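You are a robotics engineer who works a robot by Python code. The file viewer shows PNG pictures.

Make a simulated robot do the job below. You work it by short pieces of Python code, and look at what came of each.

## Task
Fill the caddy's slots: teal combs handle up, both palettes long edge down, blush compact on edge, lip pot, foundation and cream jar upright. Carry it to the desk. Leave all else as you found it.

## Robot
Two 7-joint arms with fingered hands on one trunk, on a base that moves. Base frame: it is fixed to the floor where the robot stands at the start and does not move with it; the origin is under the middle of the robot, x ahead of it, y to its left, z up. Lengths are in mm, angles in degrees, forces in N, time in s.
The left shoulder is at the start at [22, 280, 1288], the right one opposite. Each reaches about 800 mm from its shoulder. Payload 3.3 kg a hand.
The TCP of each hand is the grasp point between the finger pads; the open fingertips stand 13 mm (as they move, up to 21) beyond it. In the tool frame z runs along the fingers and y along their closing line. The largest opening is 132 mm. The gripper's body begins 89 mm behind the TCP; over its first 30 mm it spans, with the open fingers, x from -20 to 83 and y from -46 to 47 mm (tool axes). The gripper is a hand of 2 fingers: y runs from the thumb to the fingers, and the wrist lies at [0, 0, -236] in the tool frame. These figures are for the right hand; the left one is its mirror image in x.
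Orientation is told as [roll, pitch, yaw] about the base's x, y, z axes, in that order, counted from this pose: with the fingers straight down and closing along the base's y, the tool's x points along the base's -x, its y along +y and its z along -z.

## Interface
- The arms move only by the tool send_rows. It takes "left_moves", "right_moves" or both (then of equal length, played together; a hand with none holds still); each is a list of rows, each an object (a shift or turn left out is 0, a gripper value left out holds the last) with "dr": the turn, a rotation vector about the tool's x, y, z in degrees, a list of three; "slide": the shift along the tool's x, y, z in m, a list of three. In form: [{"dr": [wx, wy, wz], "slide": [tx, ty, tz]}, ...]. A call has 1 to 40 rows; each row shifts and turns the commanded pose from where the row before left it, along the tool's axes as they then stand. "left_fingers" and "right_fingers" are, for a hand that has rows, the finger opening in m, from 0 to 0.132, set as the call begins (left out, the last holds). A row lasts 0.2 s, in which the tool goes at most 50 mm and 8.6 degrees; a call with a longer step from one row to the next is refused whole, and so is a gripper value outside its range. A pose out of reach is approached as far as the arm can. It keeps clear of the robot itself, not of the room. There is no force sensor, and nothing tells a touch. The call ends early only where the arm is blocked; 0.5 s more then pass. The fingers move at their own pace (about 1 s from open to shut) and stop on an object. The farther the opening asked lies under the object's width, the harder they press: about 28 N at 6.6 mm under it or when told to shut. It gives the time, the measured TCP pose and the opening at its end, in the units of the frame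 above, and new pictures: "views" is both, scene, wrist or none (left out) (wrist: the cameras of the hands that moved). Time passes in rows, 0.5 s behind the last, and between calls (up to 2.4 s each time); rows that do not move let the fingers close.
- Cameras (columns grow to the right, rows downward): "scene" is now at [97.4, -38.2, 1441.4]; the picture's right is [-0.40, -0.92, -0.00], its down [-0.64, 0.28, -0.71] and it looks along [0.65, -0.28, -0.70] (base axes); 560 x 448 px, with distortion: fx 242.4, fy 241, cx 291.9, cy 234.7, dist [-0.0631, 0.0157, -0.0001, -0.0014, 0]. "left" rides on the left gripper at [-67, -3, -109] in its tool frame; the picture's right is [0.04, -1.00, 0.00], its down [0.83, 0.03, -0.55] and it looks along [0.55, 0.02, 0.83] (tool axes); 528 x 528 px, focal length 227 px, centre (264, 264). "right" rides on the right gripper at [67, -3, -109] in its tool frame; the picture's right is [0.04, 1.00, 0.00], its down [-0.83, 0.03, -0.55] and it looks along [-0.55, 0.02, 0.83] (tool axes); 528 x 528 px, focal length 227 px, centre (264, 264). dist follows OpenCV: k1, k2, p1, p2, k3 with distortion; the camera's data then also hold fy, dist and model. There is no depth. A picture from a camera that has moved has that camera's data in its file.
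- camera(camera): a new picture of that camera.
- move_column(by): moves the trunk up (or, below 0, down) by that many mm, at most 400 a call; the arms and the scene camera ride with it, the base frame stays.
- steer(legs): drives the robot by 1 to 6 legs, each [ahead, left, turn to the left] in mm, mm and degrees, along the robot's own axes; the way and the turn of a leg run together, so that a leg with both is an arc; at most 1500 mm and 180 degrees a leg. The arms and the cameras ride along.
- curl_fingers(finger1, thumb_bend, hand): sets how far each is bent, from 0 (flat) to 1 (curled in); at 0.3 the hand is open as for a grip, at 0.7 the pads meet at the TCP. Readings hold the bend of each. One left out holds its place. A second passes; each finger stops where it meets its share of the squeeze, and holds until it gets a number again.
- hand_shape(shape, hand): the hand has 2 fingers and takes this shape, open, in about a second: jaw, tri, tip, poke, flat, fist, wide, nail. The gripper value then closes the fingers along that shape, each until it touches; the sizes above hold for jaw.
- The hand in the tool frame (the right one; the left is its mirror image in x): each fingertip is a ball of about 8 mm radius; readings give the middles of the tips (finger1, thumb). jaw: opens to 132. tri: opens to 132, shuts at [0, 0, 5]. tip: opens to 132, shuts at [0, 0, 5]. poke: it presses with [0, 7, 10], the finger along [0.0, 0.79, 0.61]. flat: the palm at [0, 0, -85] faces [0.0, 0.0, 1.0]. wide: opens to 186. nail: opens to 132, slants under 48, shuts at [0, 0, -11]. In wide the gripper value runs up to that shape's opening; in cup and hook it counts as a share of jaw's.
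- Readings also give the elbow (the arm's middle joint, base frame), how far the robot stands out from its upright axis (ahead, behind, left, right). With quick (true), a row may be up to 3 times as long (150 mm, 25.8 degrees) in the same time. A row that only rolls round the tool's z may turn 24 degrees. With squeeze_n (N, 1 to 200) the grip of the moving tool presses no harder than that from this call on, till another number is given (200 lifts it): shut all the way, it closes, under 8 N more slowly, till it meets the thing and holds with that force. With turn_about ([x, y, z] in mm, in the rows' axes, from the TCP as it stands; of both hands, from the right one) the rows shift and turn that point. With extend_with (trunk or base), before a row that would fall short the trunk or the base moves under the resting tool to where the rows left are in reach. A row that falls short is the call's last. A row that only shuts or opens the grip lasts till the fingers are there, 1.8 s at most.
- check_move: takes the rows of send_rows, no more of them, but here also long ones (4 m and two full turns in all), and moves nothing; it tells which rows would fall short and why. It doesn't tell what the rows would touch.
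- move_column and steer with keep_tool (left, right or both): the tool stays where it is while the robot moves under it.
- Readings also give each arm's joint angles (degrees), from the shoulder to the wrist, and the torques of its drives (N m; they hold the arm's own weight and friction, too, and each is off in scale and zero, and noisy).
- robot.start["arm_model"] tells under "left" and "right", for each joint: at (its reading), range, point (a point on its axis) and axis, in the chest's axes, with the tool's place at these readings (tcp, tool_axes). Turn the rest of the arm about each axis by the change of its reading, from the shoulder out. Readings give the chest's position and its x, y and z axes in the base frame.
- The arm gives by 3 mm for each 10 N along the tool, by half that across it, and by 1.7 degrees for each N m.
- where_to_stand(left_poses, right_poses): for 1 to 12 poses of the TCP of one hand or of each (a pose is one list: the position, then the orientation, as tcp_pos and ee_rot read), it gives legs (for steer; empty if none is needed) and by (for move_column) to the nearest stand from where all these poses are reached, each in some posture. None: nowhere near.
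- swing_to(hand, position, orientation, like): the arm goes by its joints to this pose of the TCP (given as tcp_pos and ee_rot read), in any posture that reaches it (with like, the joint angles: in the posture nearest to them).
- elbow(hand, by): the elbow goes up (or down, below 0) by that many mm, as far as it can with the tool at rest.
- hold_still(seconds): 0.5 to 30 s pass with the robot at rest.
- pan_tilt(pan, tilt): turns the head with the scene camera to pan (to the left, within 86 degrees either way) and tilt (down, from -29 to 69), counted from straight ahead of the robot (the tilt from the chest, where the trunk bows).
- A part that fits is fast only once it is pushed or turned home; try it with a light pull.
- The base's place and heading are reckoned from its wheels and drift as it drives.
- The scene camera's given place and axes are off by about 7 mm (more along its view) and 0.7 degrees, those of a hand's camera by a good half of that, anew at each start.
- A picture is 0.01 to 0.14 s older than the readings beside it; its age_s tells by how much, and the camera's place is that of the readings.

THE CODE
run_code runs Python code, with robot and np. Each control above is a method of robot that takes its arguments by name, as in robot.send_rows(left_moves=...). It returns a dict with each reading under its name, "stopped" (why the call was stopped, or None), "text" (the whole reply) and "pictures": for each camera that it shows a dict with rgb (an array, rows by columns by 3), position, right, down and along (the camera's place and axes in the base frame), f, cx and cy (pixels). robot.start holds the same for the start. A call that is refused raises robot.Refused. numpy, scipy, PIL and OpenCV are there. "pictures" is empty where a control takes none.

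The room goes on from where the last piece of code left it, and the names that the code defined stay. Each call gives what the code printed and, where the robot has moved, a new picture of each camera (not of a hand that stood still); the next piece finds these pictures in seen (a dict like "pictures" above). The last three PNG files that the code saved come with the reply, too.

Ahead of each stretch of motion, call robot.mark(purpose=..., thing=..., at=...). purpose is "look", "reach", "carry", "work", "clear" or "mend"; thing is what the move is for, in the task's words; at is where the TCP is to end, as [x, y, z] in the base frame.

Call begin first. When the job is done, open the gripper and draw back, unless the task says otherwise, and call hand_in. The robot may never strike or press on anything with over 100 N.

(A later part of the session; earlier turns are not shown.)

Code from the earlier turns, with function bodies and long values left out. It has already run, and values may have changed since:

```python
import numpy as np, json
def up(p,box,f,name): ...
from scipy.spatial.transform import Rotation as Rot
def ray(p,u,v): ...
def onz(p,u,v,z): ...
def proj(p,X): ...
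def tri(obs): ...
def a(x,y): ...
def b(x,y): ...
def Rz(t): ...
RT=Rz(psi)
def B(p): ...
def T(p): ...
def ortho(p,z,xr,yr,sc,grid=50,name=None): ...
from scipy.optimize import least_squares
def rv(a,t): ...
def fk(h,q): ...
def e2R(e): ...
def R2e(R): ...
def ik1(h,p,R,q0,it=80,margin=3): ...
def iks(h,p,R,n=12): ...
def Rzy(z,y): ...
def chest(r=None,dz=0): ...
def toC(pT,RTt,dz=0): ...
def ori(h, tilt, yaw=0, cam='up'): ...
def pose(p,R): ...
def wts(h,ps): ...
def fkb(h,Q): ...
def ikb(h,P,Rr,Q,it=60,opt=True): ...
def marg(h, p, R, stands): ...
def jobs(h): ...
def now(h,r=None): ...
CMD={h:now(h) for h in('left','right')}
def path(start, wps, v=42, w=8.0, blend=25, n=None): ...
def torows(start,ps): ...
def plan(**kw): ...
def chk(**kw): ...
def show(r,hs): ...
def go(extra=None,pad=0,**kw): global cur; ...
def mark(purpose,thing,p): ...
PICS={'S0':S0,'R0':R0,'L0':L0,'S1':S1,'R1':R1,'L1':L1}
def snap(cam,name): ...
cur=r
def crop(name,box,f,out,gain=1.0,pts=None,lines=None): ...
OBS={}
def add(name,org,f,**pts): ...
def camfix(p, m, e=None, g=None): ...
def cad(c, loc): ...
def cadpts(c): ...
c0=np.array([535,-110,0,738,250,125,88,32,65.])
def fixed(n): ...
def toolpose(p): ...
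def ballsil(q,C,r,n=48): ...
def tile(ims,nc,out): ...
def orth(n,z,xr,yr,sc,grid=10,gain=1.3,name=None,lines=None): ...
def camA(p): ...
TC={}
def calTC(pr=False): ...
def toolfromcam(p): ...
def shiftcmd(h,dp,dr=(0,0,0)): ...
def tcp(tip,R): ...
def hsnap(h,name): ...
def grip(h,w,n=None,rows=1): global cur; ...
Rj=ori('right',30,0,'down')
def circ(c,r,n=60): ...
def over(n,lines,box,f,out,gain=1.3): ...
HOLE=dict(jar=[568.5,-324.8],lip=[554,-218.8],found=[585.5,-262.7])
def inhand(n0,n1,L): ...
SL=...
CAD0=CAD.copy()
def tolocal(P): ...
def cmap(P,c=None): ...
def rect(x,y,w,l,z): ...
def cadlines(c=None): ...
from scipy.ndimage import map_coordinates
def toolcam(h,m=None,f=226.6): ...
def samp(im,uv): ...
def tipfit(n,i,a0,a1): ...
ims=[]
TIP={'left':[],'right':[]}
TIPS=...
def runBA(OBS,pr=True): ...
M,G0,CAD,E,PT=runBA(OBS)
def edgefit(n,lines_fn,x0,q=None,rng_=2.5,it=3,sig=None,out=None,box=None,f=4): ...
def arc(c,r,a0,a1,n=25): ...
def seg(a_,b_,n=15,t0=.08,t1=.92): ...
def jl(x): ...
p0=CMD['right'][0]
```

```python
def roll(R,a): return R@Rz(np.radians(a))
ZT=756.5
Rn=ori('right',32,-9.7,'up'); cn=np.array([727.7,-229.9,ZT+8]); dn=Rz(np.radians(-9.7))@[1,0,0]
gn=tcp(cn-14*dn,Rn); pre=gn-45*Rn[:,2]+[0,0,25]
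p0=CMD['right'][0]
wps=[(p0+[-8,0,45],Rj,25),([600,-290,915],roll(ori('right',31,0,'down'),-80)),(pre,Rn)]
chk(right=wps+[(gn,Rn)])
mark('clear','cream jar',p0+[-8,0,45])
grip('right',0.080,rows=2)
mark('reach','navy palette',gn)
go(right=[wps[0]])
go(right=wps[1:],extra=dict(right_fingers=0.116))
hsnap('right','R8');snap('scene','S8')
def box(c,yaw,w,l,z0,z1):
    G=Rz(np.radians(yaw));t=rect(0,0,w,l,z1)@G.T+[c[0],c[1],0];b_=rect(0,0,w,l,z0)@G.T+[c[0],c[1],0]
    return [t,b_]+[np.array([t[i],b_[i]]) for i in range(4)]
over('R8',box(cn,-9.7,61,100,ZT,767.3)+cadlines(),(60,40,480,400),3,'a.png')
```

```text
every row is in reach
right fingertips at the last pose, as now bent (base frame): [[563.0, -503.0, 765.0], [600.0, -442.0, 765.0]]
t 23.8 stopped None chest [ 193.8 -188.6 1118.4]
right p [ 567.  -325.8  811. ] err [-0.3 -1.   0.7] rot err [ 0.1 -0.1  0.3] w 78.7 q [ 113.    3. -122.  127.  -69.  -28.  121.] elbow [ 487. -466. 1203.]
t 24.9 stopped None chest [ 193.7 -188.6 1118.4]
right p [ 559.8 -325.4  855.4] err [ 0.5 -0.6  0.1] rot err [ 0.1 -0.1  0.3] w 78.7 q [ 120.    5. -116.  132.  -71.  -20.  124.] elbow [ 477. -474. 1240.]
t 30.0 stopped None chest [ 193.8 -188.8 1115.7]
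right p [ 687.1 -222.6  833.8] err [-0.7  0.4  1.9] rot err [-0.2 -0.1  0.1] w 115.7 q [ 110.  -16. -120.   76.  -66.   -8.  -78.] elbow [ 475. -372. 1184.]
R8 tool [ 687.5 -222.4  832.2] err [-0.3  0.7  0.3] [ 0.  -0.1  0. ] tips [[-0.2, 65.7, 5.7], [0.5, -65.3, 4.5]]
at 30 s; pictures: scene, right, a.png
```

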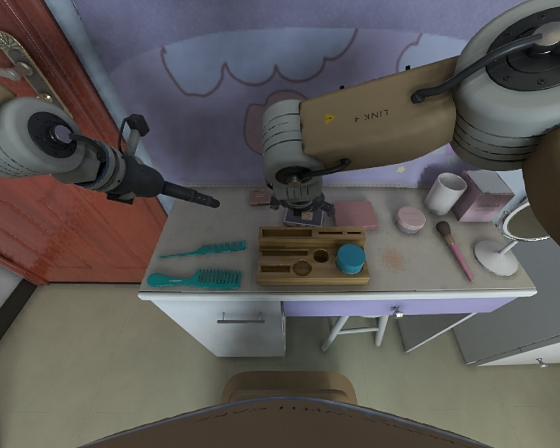

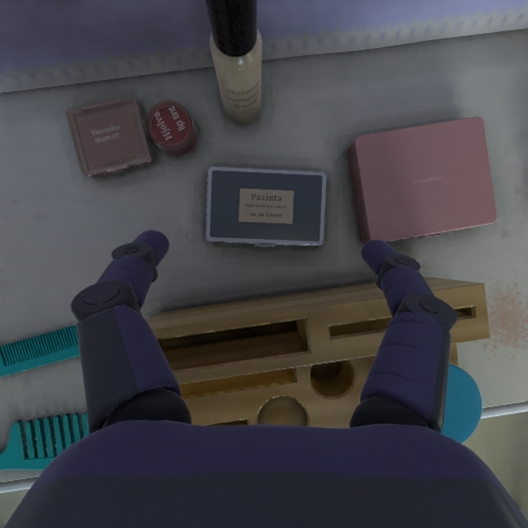

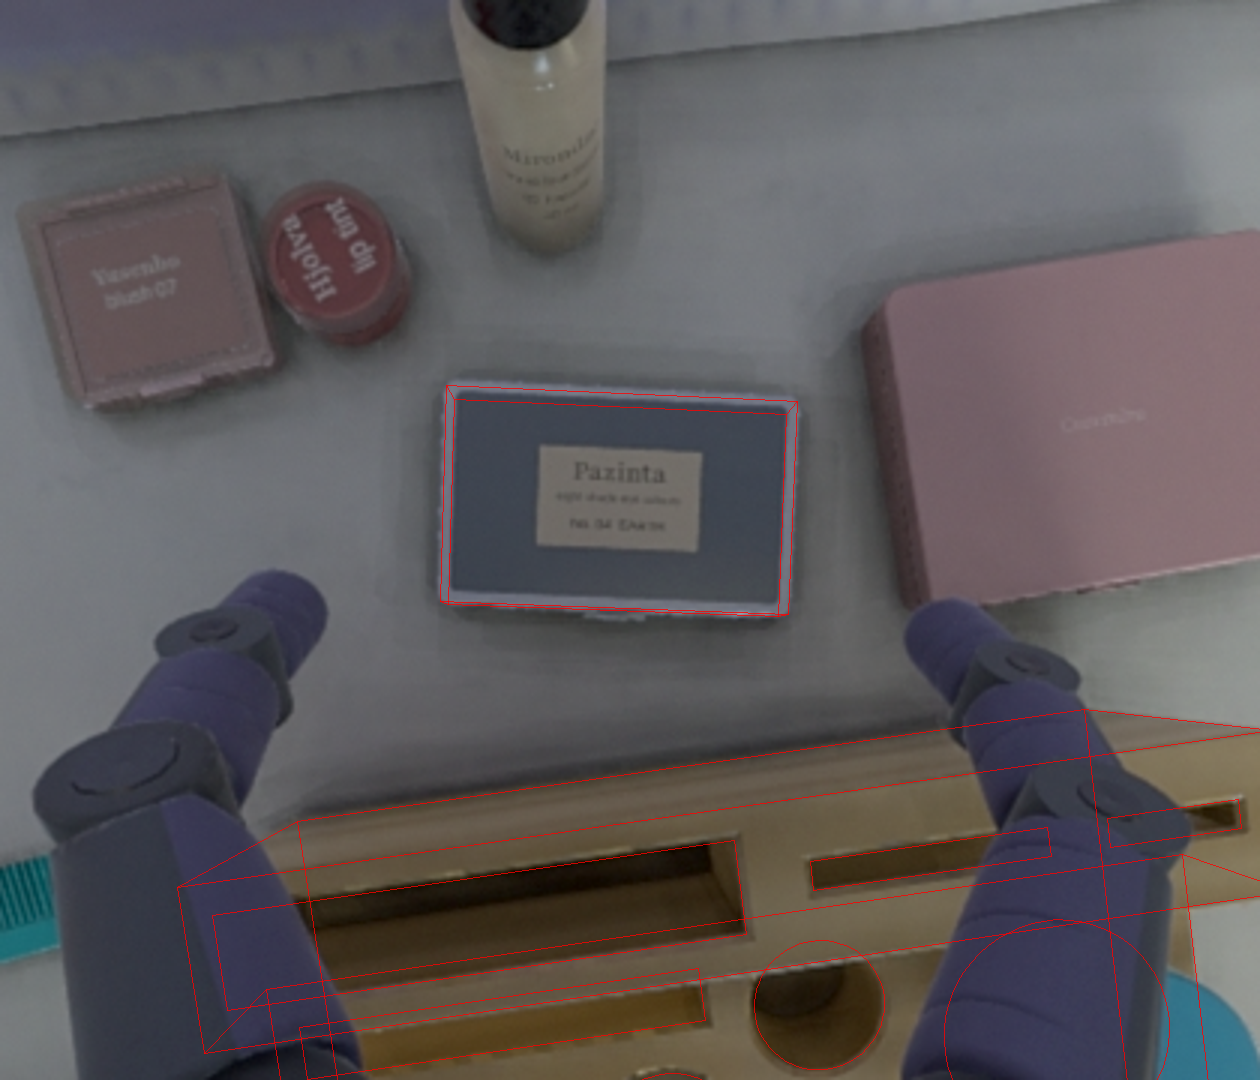

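```python
add('R8',(60,40),3,lTL=(540,445),lTR=(702,452),lBR=(697,552),lBL=(536,544),nTL=(456,391),nTR=(788,406),nBR=(779,604),nBL=(449,591),ptx=(1103,421),lip=(328,249))
OBS['R8']['uBR']=None;OBS['R8'].pop('uBR')
M,G0,CAD,E,PT=runBA(OBS)
tile([orth('R8',768,(765,845),(-185,-65),6),orth('L3',768,(765,845),(-185,-65),6),orth('R8',771.3,(765,845),(-185,-65),6),orth('L3',771.3,(765,845),(-185,-65),6)],2,'a.png')
tile([over('R3',box([731.2,-366.9],2,91,111,ZT,774)+box(cn,-9.7,61,100,ZT,767.3),(300,110,528,240),6,'b.png'),over('L3',box([731.2,-366.9],2,91,111,ZT,774)+box(cn,-9.7,61,100,ZT,767.3),(300,55,528,185),6,'b.png')],1,'b.png')
crop('R8',(420,240,528,380),6,'c.png',1.3,lines=[proj(fixed('R8'),B(L)) for L in cadlines()[:9]])
```

```text
{'left': array([-0.92, -1.25,  2.39,  0.34,  0.2 ,  0.04, -0.01]), 'right': array([-1.53,  1.8 , -3.4 , -0.17,  0.27, -0.02,  0.1 ]), 'scene': array([ 1.2 ,  4.14,  3.4 , -0.31,  0.44, -0.3 ,  0.  ])} 
g [-1.55 -1.22  0.06] 
c [ 528.97 -122.08    0.21  757.21  242.9   118.54   81.94   30.58   58.57] 
sd [0.58 0.51 0.09 0.69 0.42 0.31 0.29 0.39 0.36]
L1 [ 0.12 -0.   -0.12 -0.07 -0.05  0.01] rms 0.42
L2 [ 0.09 -0.51 -0.06  0.04  0.02  0.08] rms 0.35
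L3 [ 0.33  1.24  0.12  0.01 -0.05  0.02] rms 0.24
S2 [ 0.02  0.07 -0.02 -0.01  0.    0.05] rms 0.34
S3 [-0.22  0.11  0.06  0.01  0.03 -0.02] rms 0.36
S1 [ 0.17 -0.2  -0.14 -0.02 -0.01 -0.03] rms 0.49
R1 [ 0.24 -0.14 -0.24 -0.02  0.05 -0.08] rms 0.38
R2 [-0.96  0.83  0.09  0.03  0.09 -0.03] rms 0.27
R3 [-0.5  -0.88  0.15  0.02 -0.13 -0.03] rms 0.26
R0 [-0.04 -0.01  0.48  0.03 -0.01 -0.  ] rms 0.33
R6 [ 1.05 -0.79 -0.04 -0.05 -0.02 -0.03] rms 0.48
R4 [-0.13  0.34 -0.09 -0.01 -0.01  0.03] rms 0.11
R8 [-0.15  0.1  -0.17 -0.07  0.06  0.11] rms 0.23
tips [ 0.24 -0.71  0.1   0.78] [ 1.44  0.58  0.49 -0.17 -0.92 -0.06 -0.15  0.1  -0.26 -1.05  0.01  0.27]
{'cap': array([ 819.9, -221.1,  862.5]), 'jar': array([ 791.3, -487.2,  801.8]), 'lBL': array([ 717.9, -205. ,  767.6]), 'lBR': array([ 710.1, -250.3,  767.8]), 'lTL': array([ 745.7, -209.5,  768.4]), 'lTR': array([ 737.9, -255.2,  768.2]), 'lip': array([ 803.8, -159.9,  772.1]), 'nBL': array([ 708.1, -178.6,  767.2]), 'nBR': array([ 692.2, -271.3,  767.6]), 'nTL': array([ 763.5, -188.6,  767.5]), 'nTR': array([ 747.8, -281.3,  767.9]), 'ptx': array([ 731.3, -367.4,  773.9]), 'st1': array([ 867.9, -352.1,  816.7]), 'st2': array([ 870.7, -521. ,  816.3]), 'tail': array([599.6, 129.9, 754.7])}
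at 30 s; pictures: a.png, b.png, c.png
```

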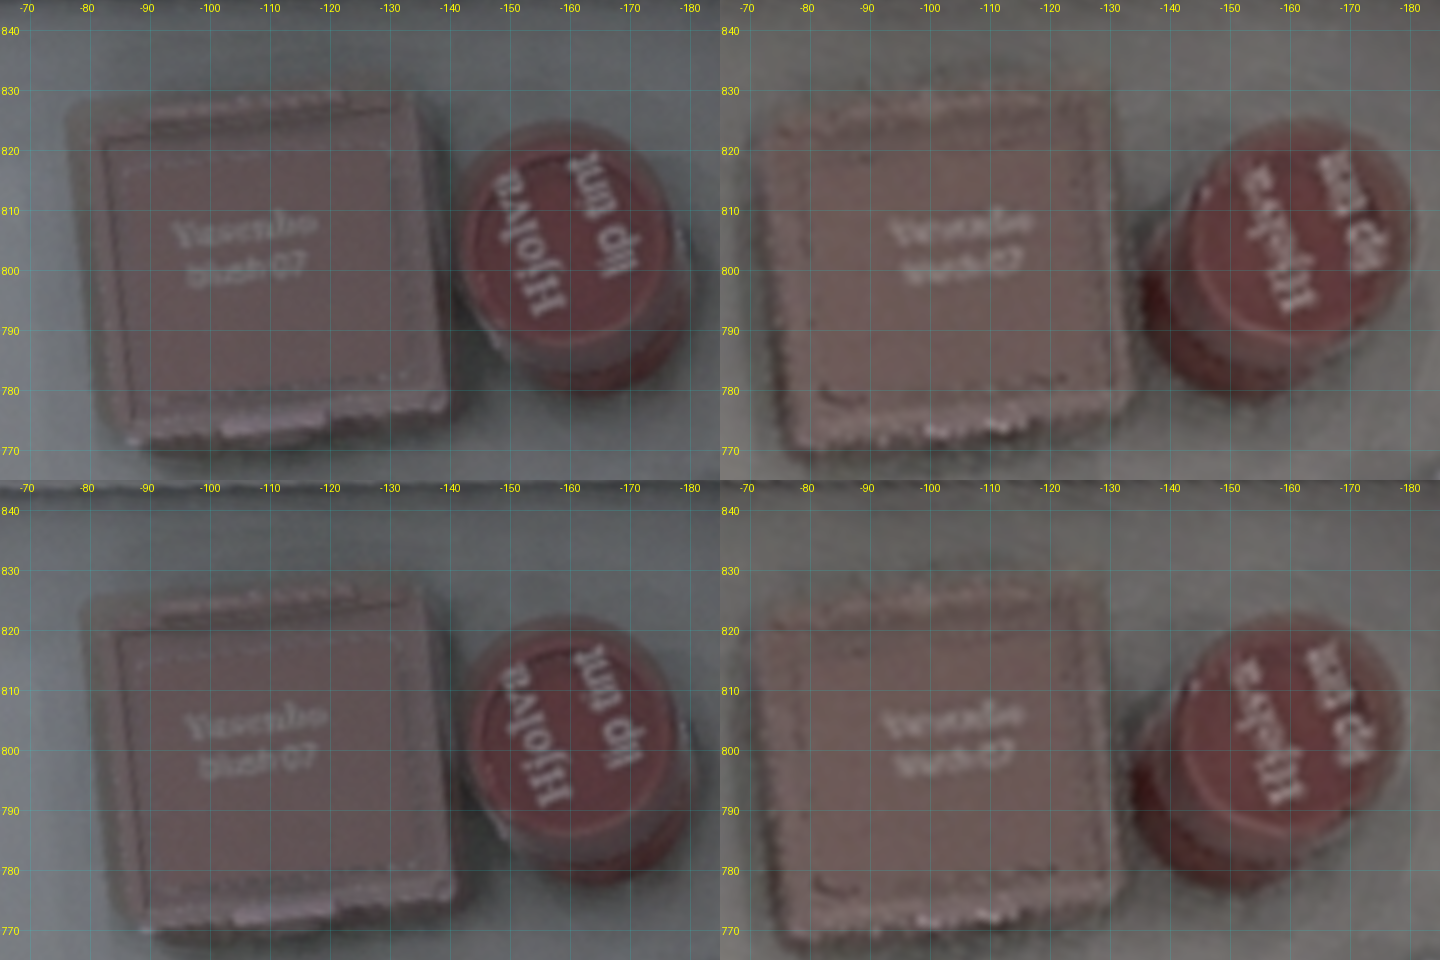

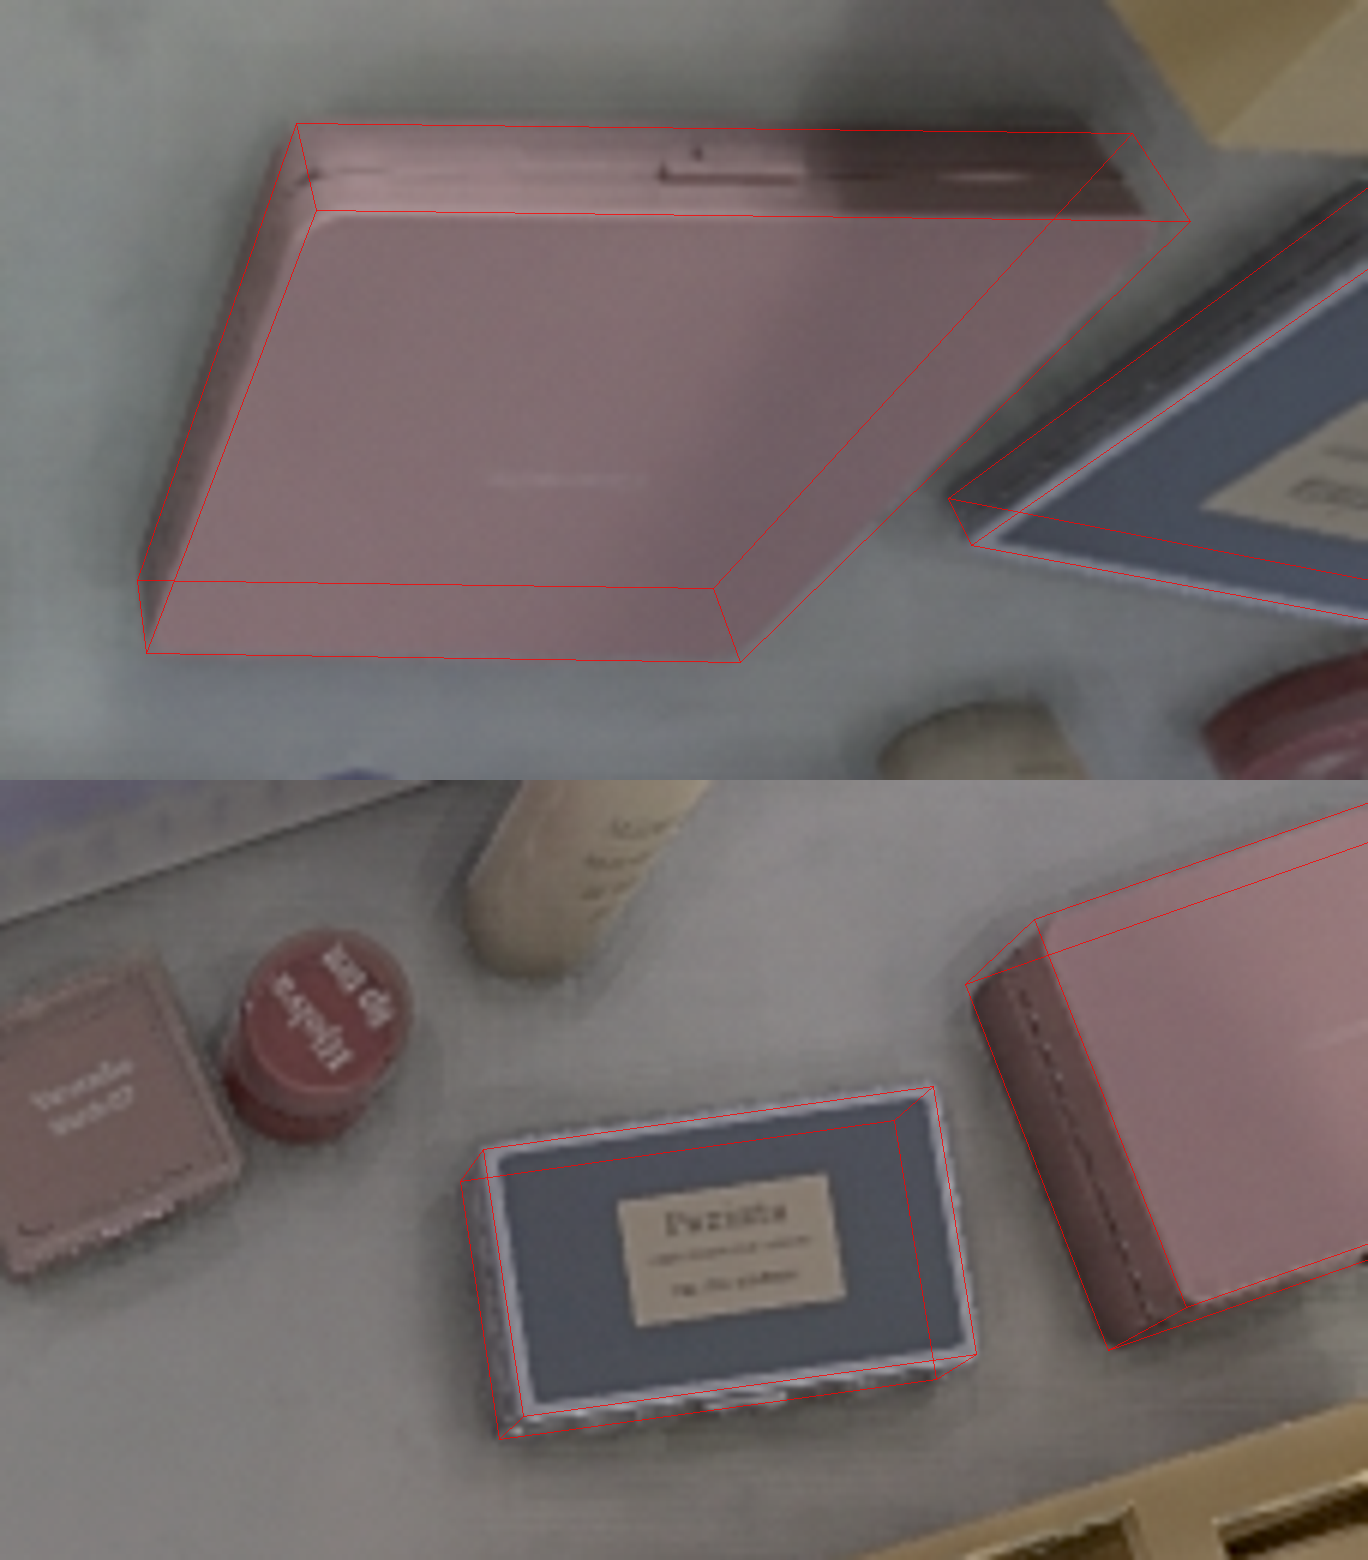

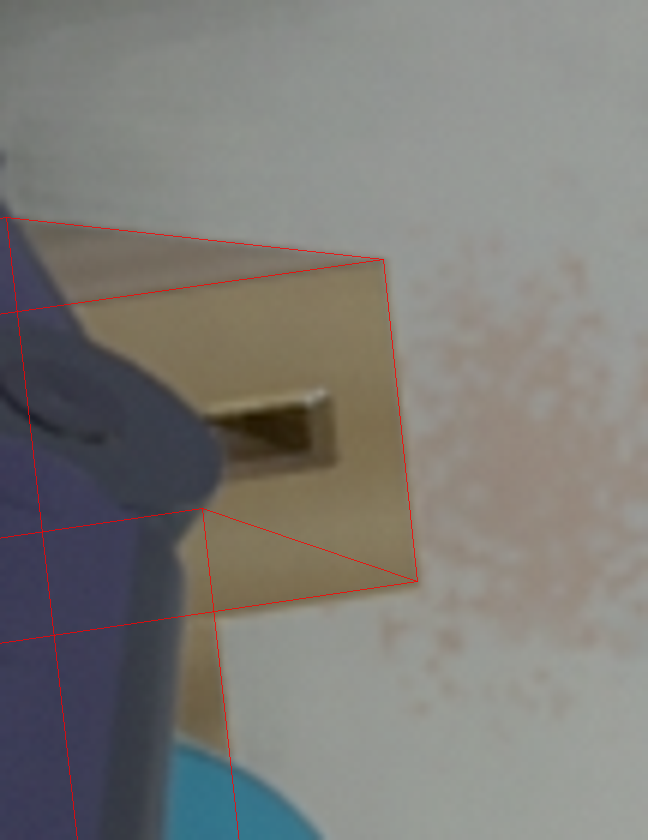

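```python
gn=tcp(cn-14*dn,Rn)
mark('reach','navy palette',gn)
go(right=[(gn+[-3,0.5,12],Rn,25),(gn,Rn,8)])
hsnap('right','R9')
over('R9',box(cn,-9.7,61,100,ZT,767.3),(100,100,440,340),3,'a.png')
print(cur['right_joint torques'])
```

```text
t 31.3 stopped None chest [ 193.5 -188.7 1117.1]
right p [ 711.7 -225.8  767.8] err [ 0.4  1.3 -0.9] rot err [0.  0.  0.1] w 115.7 q [  95.  -16. -119.   61.  -64.  -16.  -91.] elbow [ 482. -370. 1114.]
R9 tool [ 712.2 -228.4  769.5] err [ 0.9 -1.4  0.8] [-0.1 -0.   0.1] tips [[-0.2, 65.7, 5.7], [0.5, -65.3, 4.5]]
[15.48, -0.16, 3.87, -1.84, 0.09, -0.4, 0.04]
at 31 s; pictures: scene, right, a.png
```

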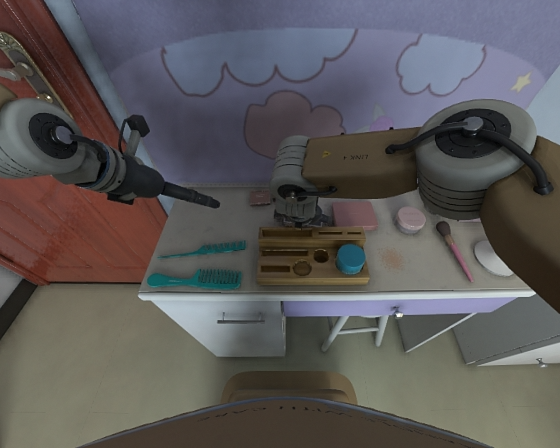

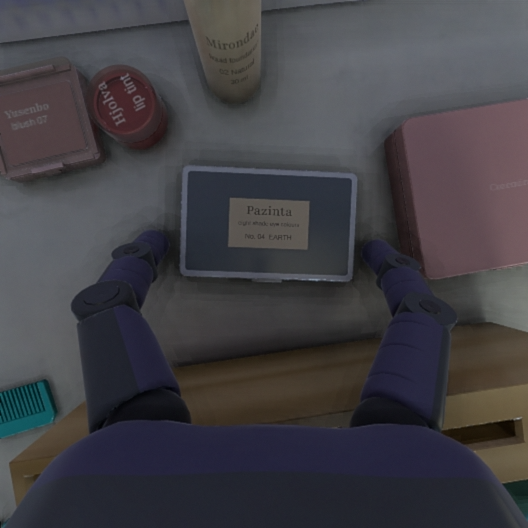

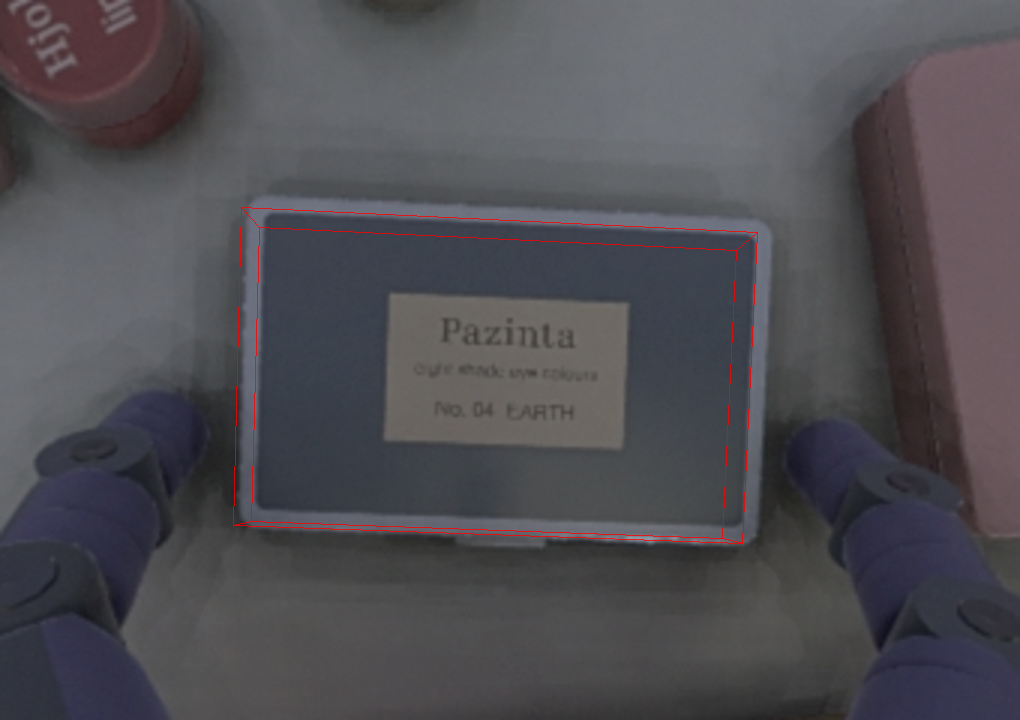

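```python
def toolq(n,pose=None):
    # camera of picture n, put on a given tool pose (table frame); default: the commanded pose stored with it
    p=PICS[n];h=p['hand'];P,R=pose if pose is not None else p['cmd'];c=toolcam(h)
    q=dict(p);q.update(position=B(P+R@c['position']),right=RT@R@c['right'],down=RT@R@c['down'],along=RT@R@c['along'],f=c['f'],fy=c['f']);return q
_h=hsnap
def hsnap(h,name):
    p=_h(h,name);p['cmd']=(CMD[h][0].copy(),CMD[h][1].copy());return p
PICS['R9']['cmd']=CMD['right']
def rectsegs(w,l,z=0,c=(0,0),sides=(0,1,2,3),n=15,t0=.08):
    r_=rect(c[0],c[1],w,l,z);return [seg(r_[i],r_[i+1],n,t0,1-t0) for i in sides]
def place(Ls,P,R): return [L@R.T+P for L in Ls]
def posefit(n,Ls,P0,R0_,q=None,sig=(4,4,4,3,3,3),**kw):
    f=lambda x:place(Ls,P0+x[:3],Rot.from_rotvec(x[3:],degrees=True).as_matrix()@R0_)
    x=edgefit(n,f,np.zeros(6),q=q or toolq(n),sig=np.array(sig,float),**kw)
    return P0+x[:3],Rot.from_rotvec(x[3:],degrees=True).as_matrix()@R0_
# navy top face: dark field and label, origin at the middle of the top
NAVY=rectsegs(56.3,94.0)+rectsegs(28.2,46.2,c=(0.2,0),n=8)
Pn,Rnn=posefit('R9',NAVY,np.array([728.5,-230.8,767.6]),Rz(np.radians(-9.7)),out='a.png',box=(160,150,380,300),rng_=2)
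print(Pn,Rot.from_matrix(Rnn).as_euler('xyz',degrees=True))
P,R=CMD['right']
for t in cur['right_fingertips']: print('tip in palette frame',Rnn.T@(P+R@np.array(t)-Pn))
```

```text
fit [-1.01  0.17  1.    0.04 -0.09 -0.08] med 0.18758664073779469 ok 1.0
[ 727.5 -230.6  768.6] [ 0.1 -0.1 -9.8]
tip in palette frame [-13.6 -65.   -4.7]
tip in palette frame [-13.9  66.   -3.4]
at 31 s; pictures: a.png
```

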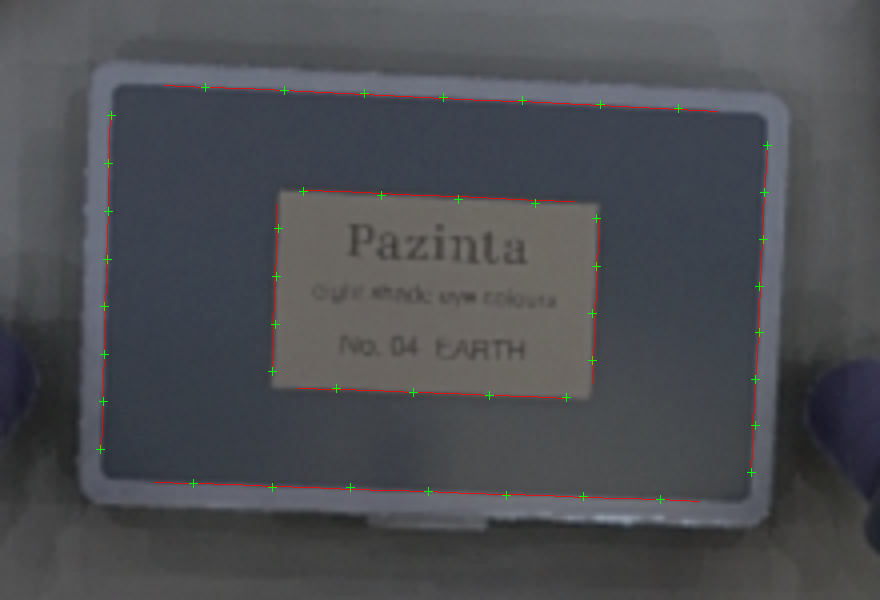

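```python
grip('right',0.0,n=25)
hsnap('right','R10')
Pn,Rnn=posefit('R10',NAVY,Pn,Rnn,out='a.png',box=(100,150,430,320),rng_=2,f=3)
def rel(Pt,Rt,Po,Ro): return Rt.T@(Po-Pt),Rt.T@Ro
def tool_for(Po,Ro,ih): Rt=Ro@ih[1].T;return Po-Rt@ih[0],Rt
IH=rel(*CMD['right'],Pn,Rnn);print(IH[0],Pn,Rot.from_matrix(Rnn).as_euler('xyz',degrees=True))
def slotc(k): x,y,w,l,u=SL[k];return cmap([x,y,CAD0[3]+CAD[8 if u else 7]])[0]
def edgeR(): return Rz(np.radians(CAD[2]))@np.array([[0,0,-1.],[0,-1,0],[-1,0,0]]).T
sc=slotc('navy');print(sc)
ph,Rh=tool_for(sc+[-5.5,0,30.5+6],edgeR(),IH)
print(ph,Rh[:,2]*100)
g0=CMD['right'][0]
wps=[(g0+[0,0,12],Rn,10),(g0+[-12,0,95],Rn,35),([640,-205,925],roll(ori('right',45,0,'up'),90)),(ph+[-4,0,42],Rh),(ph,Rh,18)]
_=chk(right=wps+[(ph-[0,0,32],Rh)])
```

```text
t 32.8 stopped None chest [ 193.3 -188.7 1117.1]
right p [ 711.8 -226.6  767.5] err [ 0.5  0.5 -1.2] rot err [-0.1 -0.1  0.1] w 94.0 q [  95.  -16. -119.   61.  -64.  -16.  -91.] elbow [ 482. -370. 1114.]
R10 tool [ 712.  -228.4  770. ] err [ 0.7 -1.3  1.3] [-0.1 -0.1  0.2] tips [[-0.1, 54.5, 6.4], [-0.5, -57.9, 4.9]]
fit [ 0.27  1.01 -1.13 -0.58 -1.72 -0.28] med 0.17110232565442718 ok 0.59
[13.5 -0.3  9.9] [ 727.8 -229.6  767.5] [ -0.2  -1.9 -10.1]
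[ 593.1 -180.9  787.8]
[ 585.8 -180.5  840.9] [ 86.5  -0.4 -50.2]
right hand would fall short: row 18, 19, 20, 21, 22, 23, 24, 25, 26 (row 18: the arm would meet the robot's body; short by 6.0 mm and 7.0 degrees; another posture of the arm reaches the last pose; with extend_with the robot looks for a place from which the rows are in reach)
right fingertips at the last pose, as now bent (base frame): [[503.0, -334.0, 805.0], [462.0, -438.0, 807.0]]
at 33 s; pictures: scene, right, a.png
```

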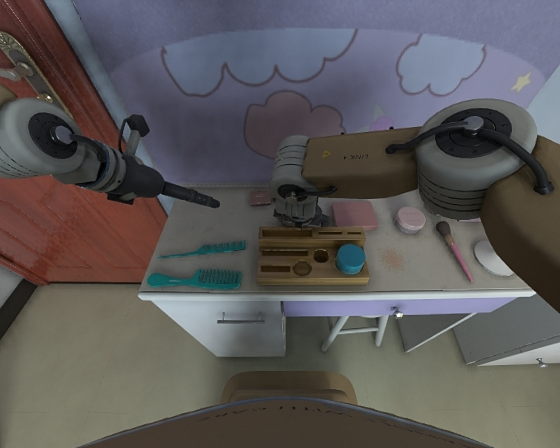

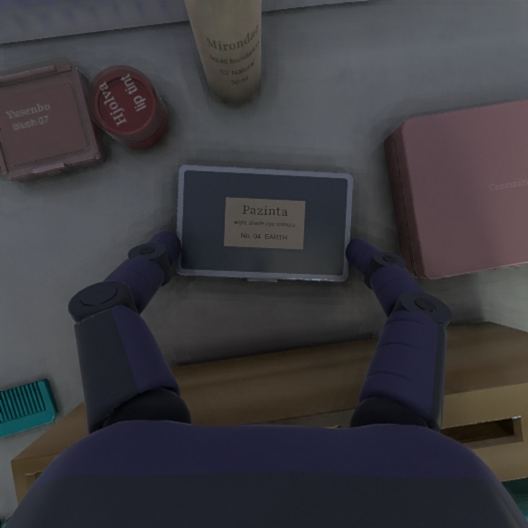

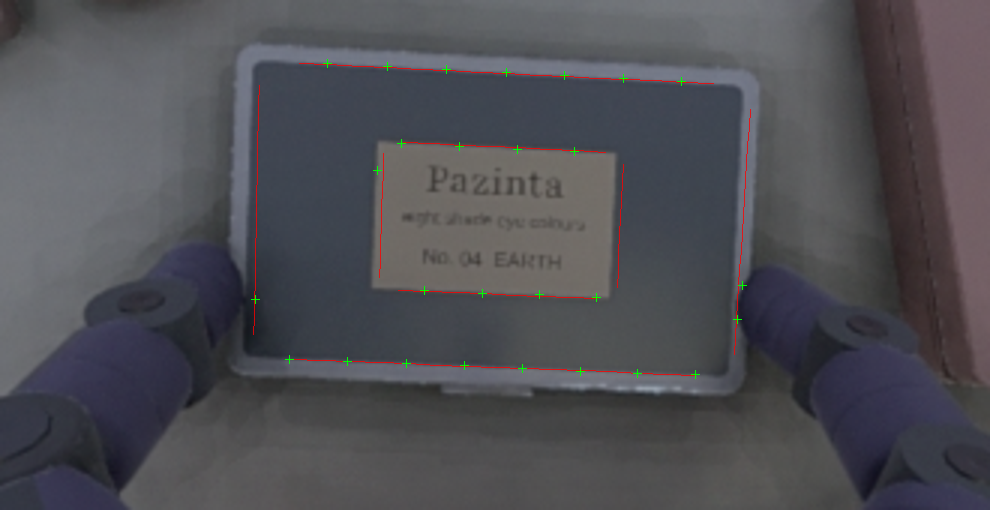

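```python
Pn,Rnn=posefit('R10',NAVY,np.array([727.9,-228.3,768.6]),Rz(np.radians(-9.8)),out='a.png',box=(100,150,430,320),rng_=2,f=3)
IH=rel(*CMD['right'],Pn,Rnn);print(IH[0],Pn,Rot.from_matrix(Rnn).as_euler('xyz',degrees=True))
ph,Rh=tool_for(sc+[-5.5,0,30.5+6],edgeR(),IH);print(ph,Rh[:,2]*100)
def chk(**kw):
    ps=plan(**kw)
    while max(len(x) for x in ps.values())>40: ps={h:x[::-1][::2][::-1] for h,x in ps.items()}
    r=robot.check_move(**{h+'_moves':torows(CMD[h],x) for h,x in ps.items()}); print(len(next(iter(ps.values()))),'rows:',r['text'].split('\n')[0:len(ps)] if 'every' not in r['text'] else 'ok'); return ps
up_=[(g0+[0,0,12],Rn,10),(g0+[-12,0,95],Rn,35)]
for name,w_ in dict(
 a=[([660,-215,915],roll(ori('right',40,0,'up'),90)),([620,-190,880],ori('right',50,0,'down')),(ph+[0,0,8],Rh),(ph,Rh,18)],
 b=[([670,-230,905],roll(ori('right',40,0,'up'),90)),([640,-200,880],ori('right',56,0,'down')),(ph+[0,0,30],Rh),(ph,Rh,18)],
 c=[([660,-230,915],roll(ori('right',35,0,'up'),90)),([600,-200,880],ori('right',40,0,'down')),(ph+[0,0,5],Rh),(ph,Rh,18)]).items():
    print(name);ps=chk(right=up_+w_+[(ph-[0,0,32],Rh)])
```

```text
fit [ 0.2   0.07 -0.53 -0.17  0.26 -0.28] med 0.19405284753237093 ok 0.98
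[13.9 -1.7  9.4] [ 728.1 -228.2  768.1] [ -0.2   0.2 -10.1]
[ 587.  -179.1  841. ] [ 84.6  -0.3 -53.3]
a
29 rows: ["right hand would fall short: row 24, 25, 26, 27, 28 (row 24: the arm would meet the robot's body; short by 6.0 mm and 8.0 degrees; another posture of the arm reaches the last pose; with extend_with the robot looks for a place from which the rows are in reach)"]
b
31 rows: ["right hand would fall short: row 25, 26, 27, 28, 29 (row 25: the arm would meet the robot's body; short by 4.0 mm and 8.0 degrees; another posture of the arm reaches the last pose; with extend_with the robot looks for a place from which the rows are in reach)"]
c
30 rows: ["right hand would fall short: row 26, 27, 28, 29 (row 26: the arm would meet the robot's body; short by 4.0 mm and 4.0 degrees; another posture of the arm reaches the last pose; with extend_with the robot looks for a place from which the rows are in reach)"]
at 33 s; pictures: scene, a.png
```

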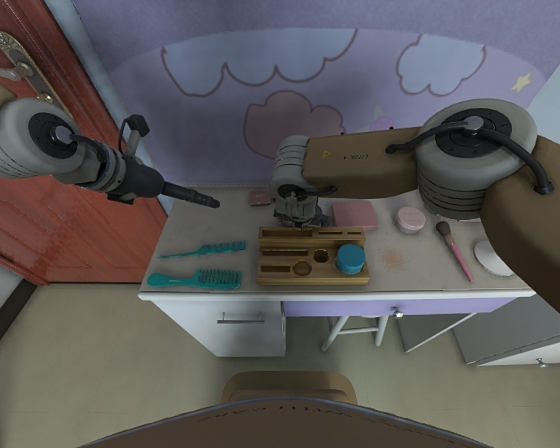

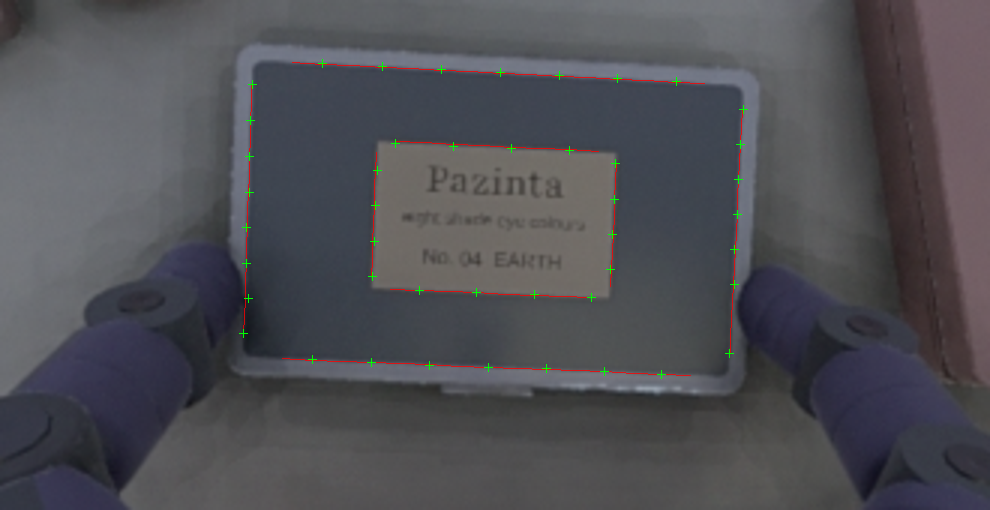

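```python
import re
def emu(h,wps,off=(0,0,0),turn=0,start=None):
    # would these waypoints be reached if the robot stood shifted by off (table frame) and turned?
    c=T(cur['chest position'])*[1,1,0];G=Rz(np.radians(-turn))
    ps=[(G@(np.array(w[0],float)-off-c)+c,G@w[1]) for w in wps]
    t=robot.check_move(**{h+'_moves':torows(CMD[h],ps)})['text'].split('\n')[0]
    if 'every' in t: return 'ok'
    m=re.search(r'row ([\d, ]+) \(row \d+: (.*?);',t);return (m.group(1)+':'+m.group(2)[-22:]) if m else t
W=[(g0+[-12,0,95],Rn),([650,-205,915],roll(ori('right',42,0,'up'),90)),(ph+[-2,0,35],Rh),(ph,Rh),(ph-[0,0,32],Rh),(ph+[-25,0,10],Rh)]
for dx in(0,-20,-40,-60):
    print(dx,[emu('right',W,np.array([dx,0,dz])) for dz in(-40,0,40,80)])
for dy in(80,160,240): print('dy',dy,[emu('right',W,np.array([dx,dy,0])) for dx in(0,-20,-40)])
```

```text
0 ["3, 4, 5, 6: meet the robot's body", "3, 4, 5, 6: meet the robot's body", "3, 4, 5, 6: meet the robot's body", 'ok']
-20 ["3, 4, 5, 6: meet the robot's body", "3, 4, 5, 6: meet the robot's body", "3, 4, 5, 6: meet the robot's body", 'ok']
-40 ["3, 4, 5, 6: meet the robot's body", "3, 4, 5, 6: meet the robot's body", 'ok', 'ok']
-60 ["3, 4, 5, 6: meet the robot's body", "3, 4, 5, 6: meet the robot's body", 'ok', 'ok']
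dy 80 ["3, 4, 5, 6: meet the robot's body", "3, 4, 5, 6: meet the robot's body", "3, 4, 5, 6: meet the robot's body"]
dy 160 ["3, 4, 5, 6: meet the robot's body", "3, 4, 5, 6: meet the robot's body", "3, 4, 5, 6: meet the robot's body"]
dy 240 ['3, 4, 5, 6:(1 is at the shoulder)', '3, 4, 5, 6:(1 is at the shoulder)', '4, 5, 6:(1 is at the shoulder)']
at 33 s; pictures: scene
```

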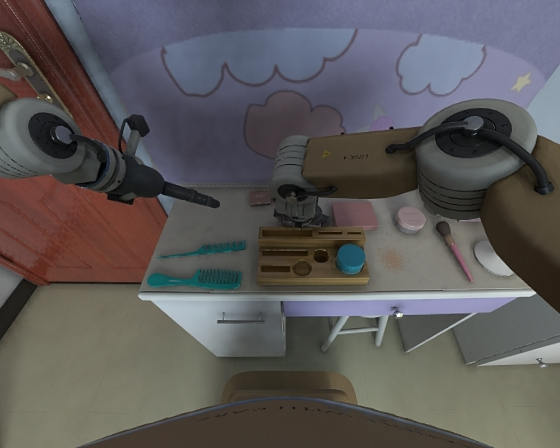

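```python
def pair(h,tip,R,tip2,R2,mid=None):
    a_=tcp(tip,R);b_=tcp(tip2,R2);W=[(a_+[-30,0,70],R),(a_,R),(a_+[-10,0,100],R)]
    if mid is not None: W.append((np.array([650,(a_[1]+b_[1])/2,925]),mid))
    return W+[(b_+[0,0,70],R2),(b_,R2)]
J={}
J['pink R']=('right',pair('right',[715,-367,765],ori('right',30,2,'up'),[629,-185,835],ori('right',60,0,'down'),roll(ori('right',45,0,'up'),90)))
for t in(40,50):
  for sg in(1,-1):
    J[f'blush L{t} {sg}']=('left',pair('left',[788,-108,765],ori('left',t,5,'up'),[550,-160,806],ori('left',90-t,0,'down'),roll(ori('left',45,0,'up'),90*sg)))
J['lip L']=('left',pair('left',[804,-160,768],ori('left',50,-20,'up'),[554,-219,796],ori('left',50,-20,'up')))
J['lip R']=('right',pair('right',[804,-160,768],ori('right',55,30,'up'),[554,-219,796],ori('right',55,45,'up')))
J['found R']=('right',pair('right',[820,-221,845],ori('right',45,25,'up'),[585,-263,850],ori('right',45,25,'up')))
J['found L']=('left',pair('left',[820,-221,845],ori('left',50,-30,'up'),[585,-263,850],ori('left',50,-30,'up')))
for k,(h,W_) in J.items(): print(k,[emu(h,W_,np.array([0,0,dz])) for dz in(60,80,110)])
print([emu('right',W,np.array([0,0,dz])) for dz in(50,60,70,110)])
```

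```text
pink R ["5, 6: meet the robot's body", "5, 6: meet the robot's body", "5, 6: meet the robot's body"]
blush L40 1 ['4, 5, 6:uld meet the other arm', '4, 5, 6:uld meet the other arm', '4, 5, 6:uld meet the other arm']
blush L40 -1 ["5, 6: meet the robot's body", '4, 5, 6:uld meet the other arm', '4, 5, 6:uld meet the other arm']
blush L50 1 ['4, 5, 6:uld meet the other arm', '4, 5, 6:uld meet the other arm', '4, 5, 6:uld meet the other arm']
blush L50 -1 ['4, 5, 6:uld meet the other arm', '4, 5, 6:uld meet the other arm', 'ok']
lip L ['4, 5:uld meet the other arm', '4, 5:uld meet the other arm', 'ok']
lip R ['5:(1 is at the shoulder)', '4, 5:(1 is at the shoulder)', "2, 4, 5: meet the robot's body"]
found R ['ok', 'ok', 'ok']
found L ['4, 5:uld meet the other arm', '4, 5:uld meet the other arm', '2, 4, 5:uld meet the other arm']
["3, 4, 5, 6: meet the robot's body", "3, 4, 5, 6: meet the robot's body", 'ok', 'ok']
at 33 s; pictures: scene
```

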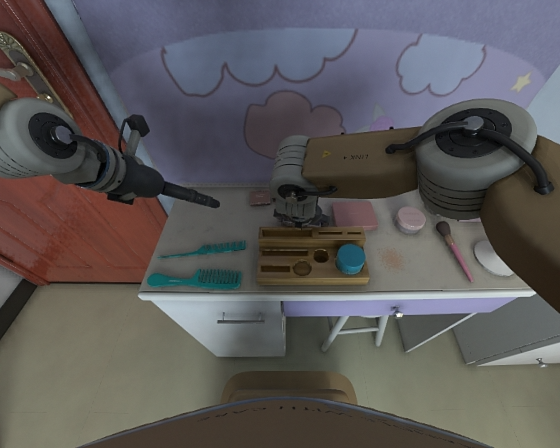

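```python
mark('carry','navy palette',ph-[0,0,32])
def column(by,**kw):
    global cur
    cur=robot.move_column(by=by,**kw)
    for h in CMD:
        if kw.get('keep_tool') not in(h,'both'): CMD[h]=(CMD[h][0]+[0,0,by],CMD[h][1])
    show(cur,['left','right'])
column(95)
hsnap('right','R11')
Pn,Rnn=posefit('R11',NAVY,CMD['right'][0]+CMD['right'][1]@IH[0],CMD['right'][1]@IH[1],out='a.png',box=(100,150,430,320),rng_=2.5,f=3)
IH=rel(*CMD['right'],Pn,Rnn);print(IH[0],Pn,Rot.from_matrix(Rnn).as_euler('xyz',degrees=True))
ph,Rh=tool_for(sc+[-5.5,0,30.5+6],edgeR(),IH);print(ph,Rh[:,2]*100)
wps=[([655,-205,915],roll(ori('right',43,0,'up'),90)),(ph+[-2,0,35],Rh),(ph,Rh,18)]
_=chk(right=wps+[(ph-[0,0,32],Rh)])
```

```text
t 34.4 stopped None chest [ 188.5 -190.  1212.8]
left p [ 621.2   19.2 1034.6] err [ 1.2  1.6 -2.5] rot err [-0.1 -0.   0.1] w 131.9 q [ 106.   42.  -85.  129.  -84.  -16. -108.] elbow [ 432.  259. 1275.]
right p [ 712.7 -226.2  862.2] err [ 1.4  0.9 -1.5] rot err [-0.1  0.   0.1] w 93.2 q [  91.  -15. -116.   58.  -64.  -18.  -95.] elbow [ 476. -370. 1203.]
R11 tool [ 712.3 -227.2  863.4] err [ 1.  -0.1 -0.3] [ 0.  -0.   0.1] tips [[-0.1, 54.5, 6.4], [-0.5, -57.9, 4.9]]
fit [ 0.1  -0.16 -0.84  0.55  2.39 -0.  ] med 0.1754393016661419 ok 0.99
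[13.5 -1.6 10.2] [ 728.2 -228.4  862.2] [ -0.1   2.7 -10.1]
[ 586.9 -179.2  841.2] [ 82.2  -0.2 -56.9]
26 rows: ok
at 34 s; pictures: scene, right, left, a.png
```

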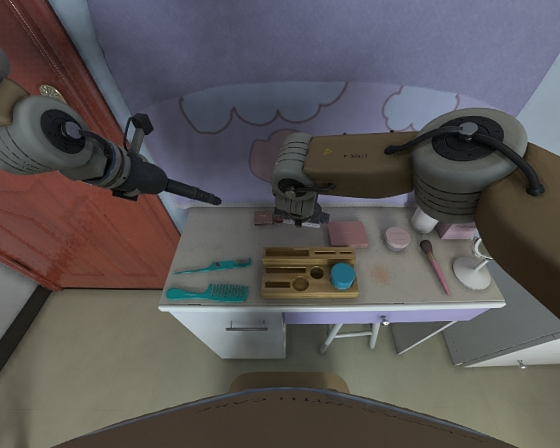

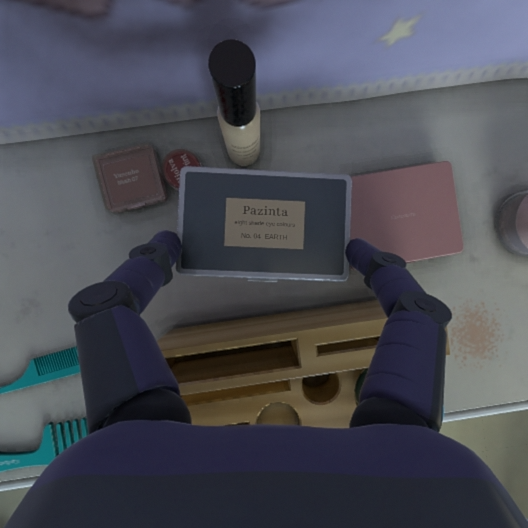

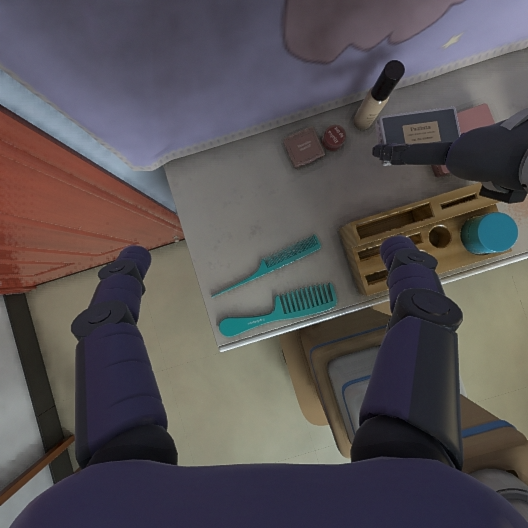

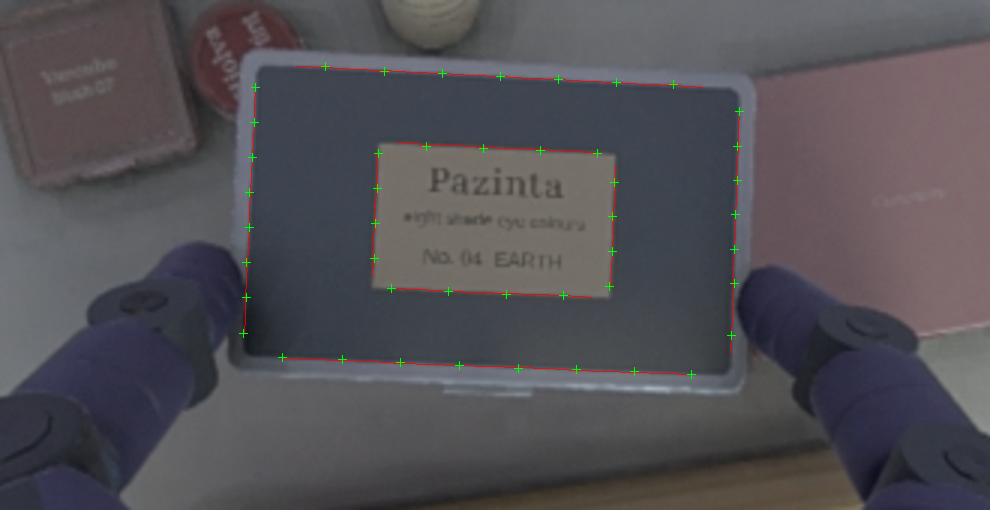

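```python
ph2=ph+[0,0,2]
go(right=[([655,-205,915],roll(ori('right',43,0,'up'),90)),(ph+[-2,0,35],Rh),(ph2,Rh,16)])
hsnap('right','R12');snap('left','L12');snap('scene','S12')
Pn,Rnn=posefit('R12',NAVY,CMD['right'][0]+CMD['right'][1]@IH[0],CMD['right'][1]@IH[1],out='a.png',box=(100,150,430,320),rng_=3,f=3)
print(Pn,Rot.from_matrix(Rnn@edgeR().T).as_rotvec(degrees=True))
def overq(n,q,lines,box,f,out,gain=1.3): return crop(n,box,f,out,gain,lines=[proj(q,B(L)) for L in lines])
overq('R12',toolq('R12'),cadlines(),(0,40,528,330),3,'b.png')
```

```text
t 41.0 stopped None chest [ 186.4 -189.6 1213.8]
right p [ 587.  -179.9  844.8] err [ 0.1 -0.7  1.6] rot err [-0.1 -0.3  0.4] w 92.8 q [  56.   -1. -105.   96.   -6.  -97.   21.] elbow [ 436. -441. 1040.]
R12 tool [ 587.3 -178.9  843.8] err [0.5 0.4 0.6] [-0.1 -0.3  0.1] tips [[-0.1, 54.5, 6.4], [0.3, -56.8, 5.2]]
fit [-0.44 -0.13  0.2  -0.1   1.9  -0.14] med 0.190281897985342 ok 1.0
[ 587.2 -181.   826.5] [-0.1  1.9 -0.1]
at 41 s; pictures: scene, right, a.png, b.png
```

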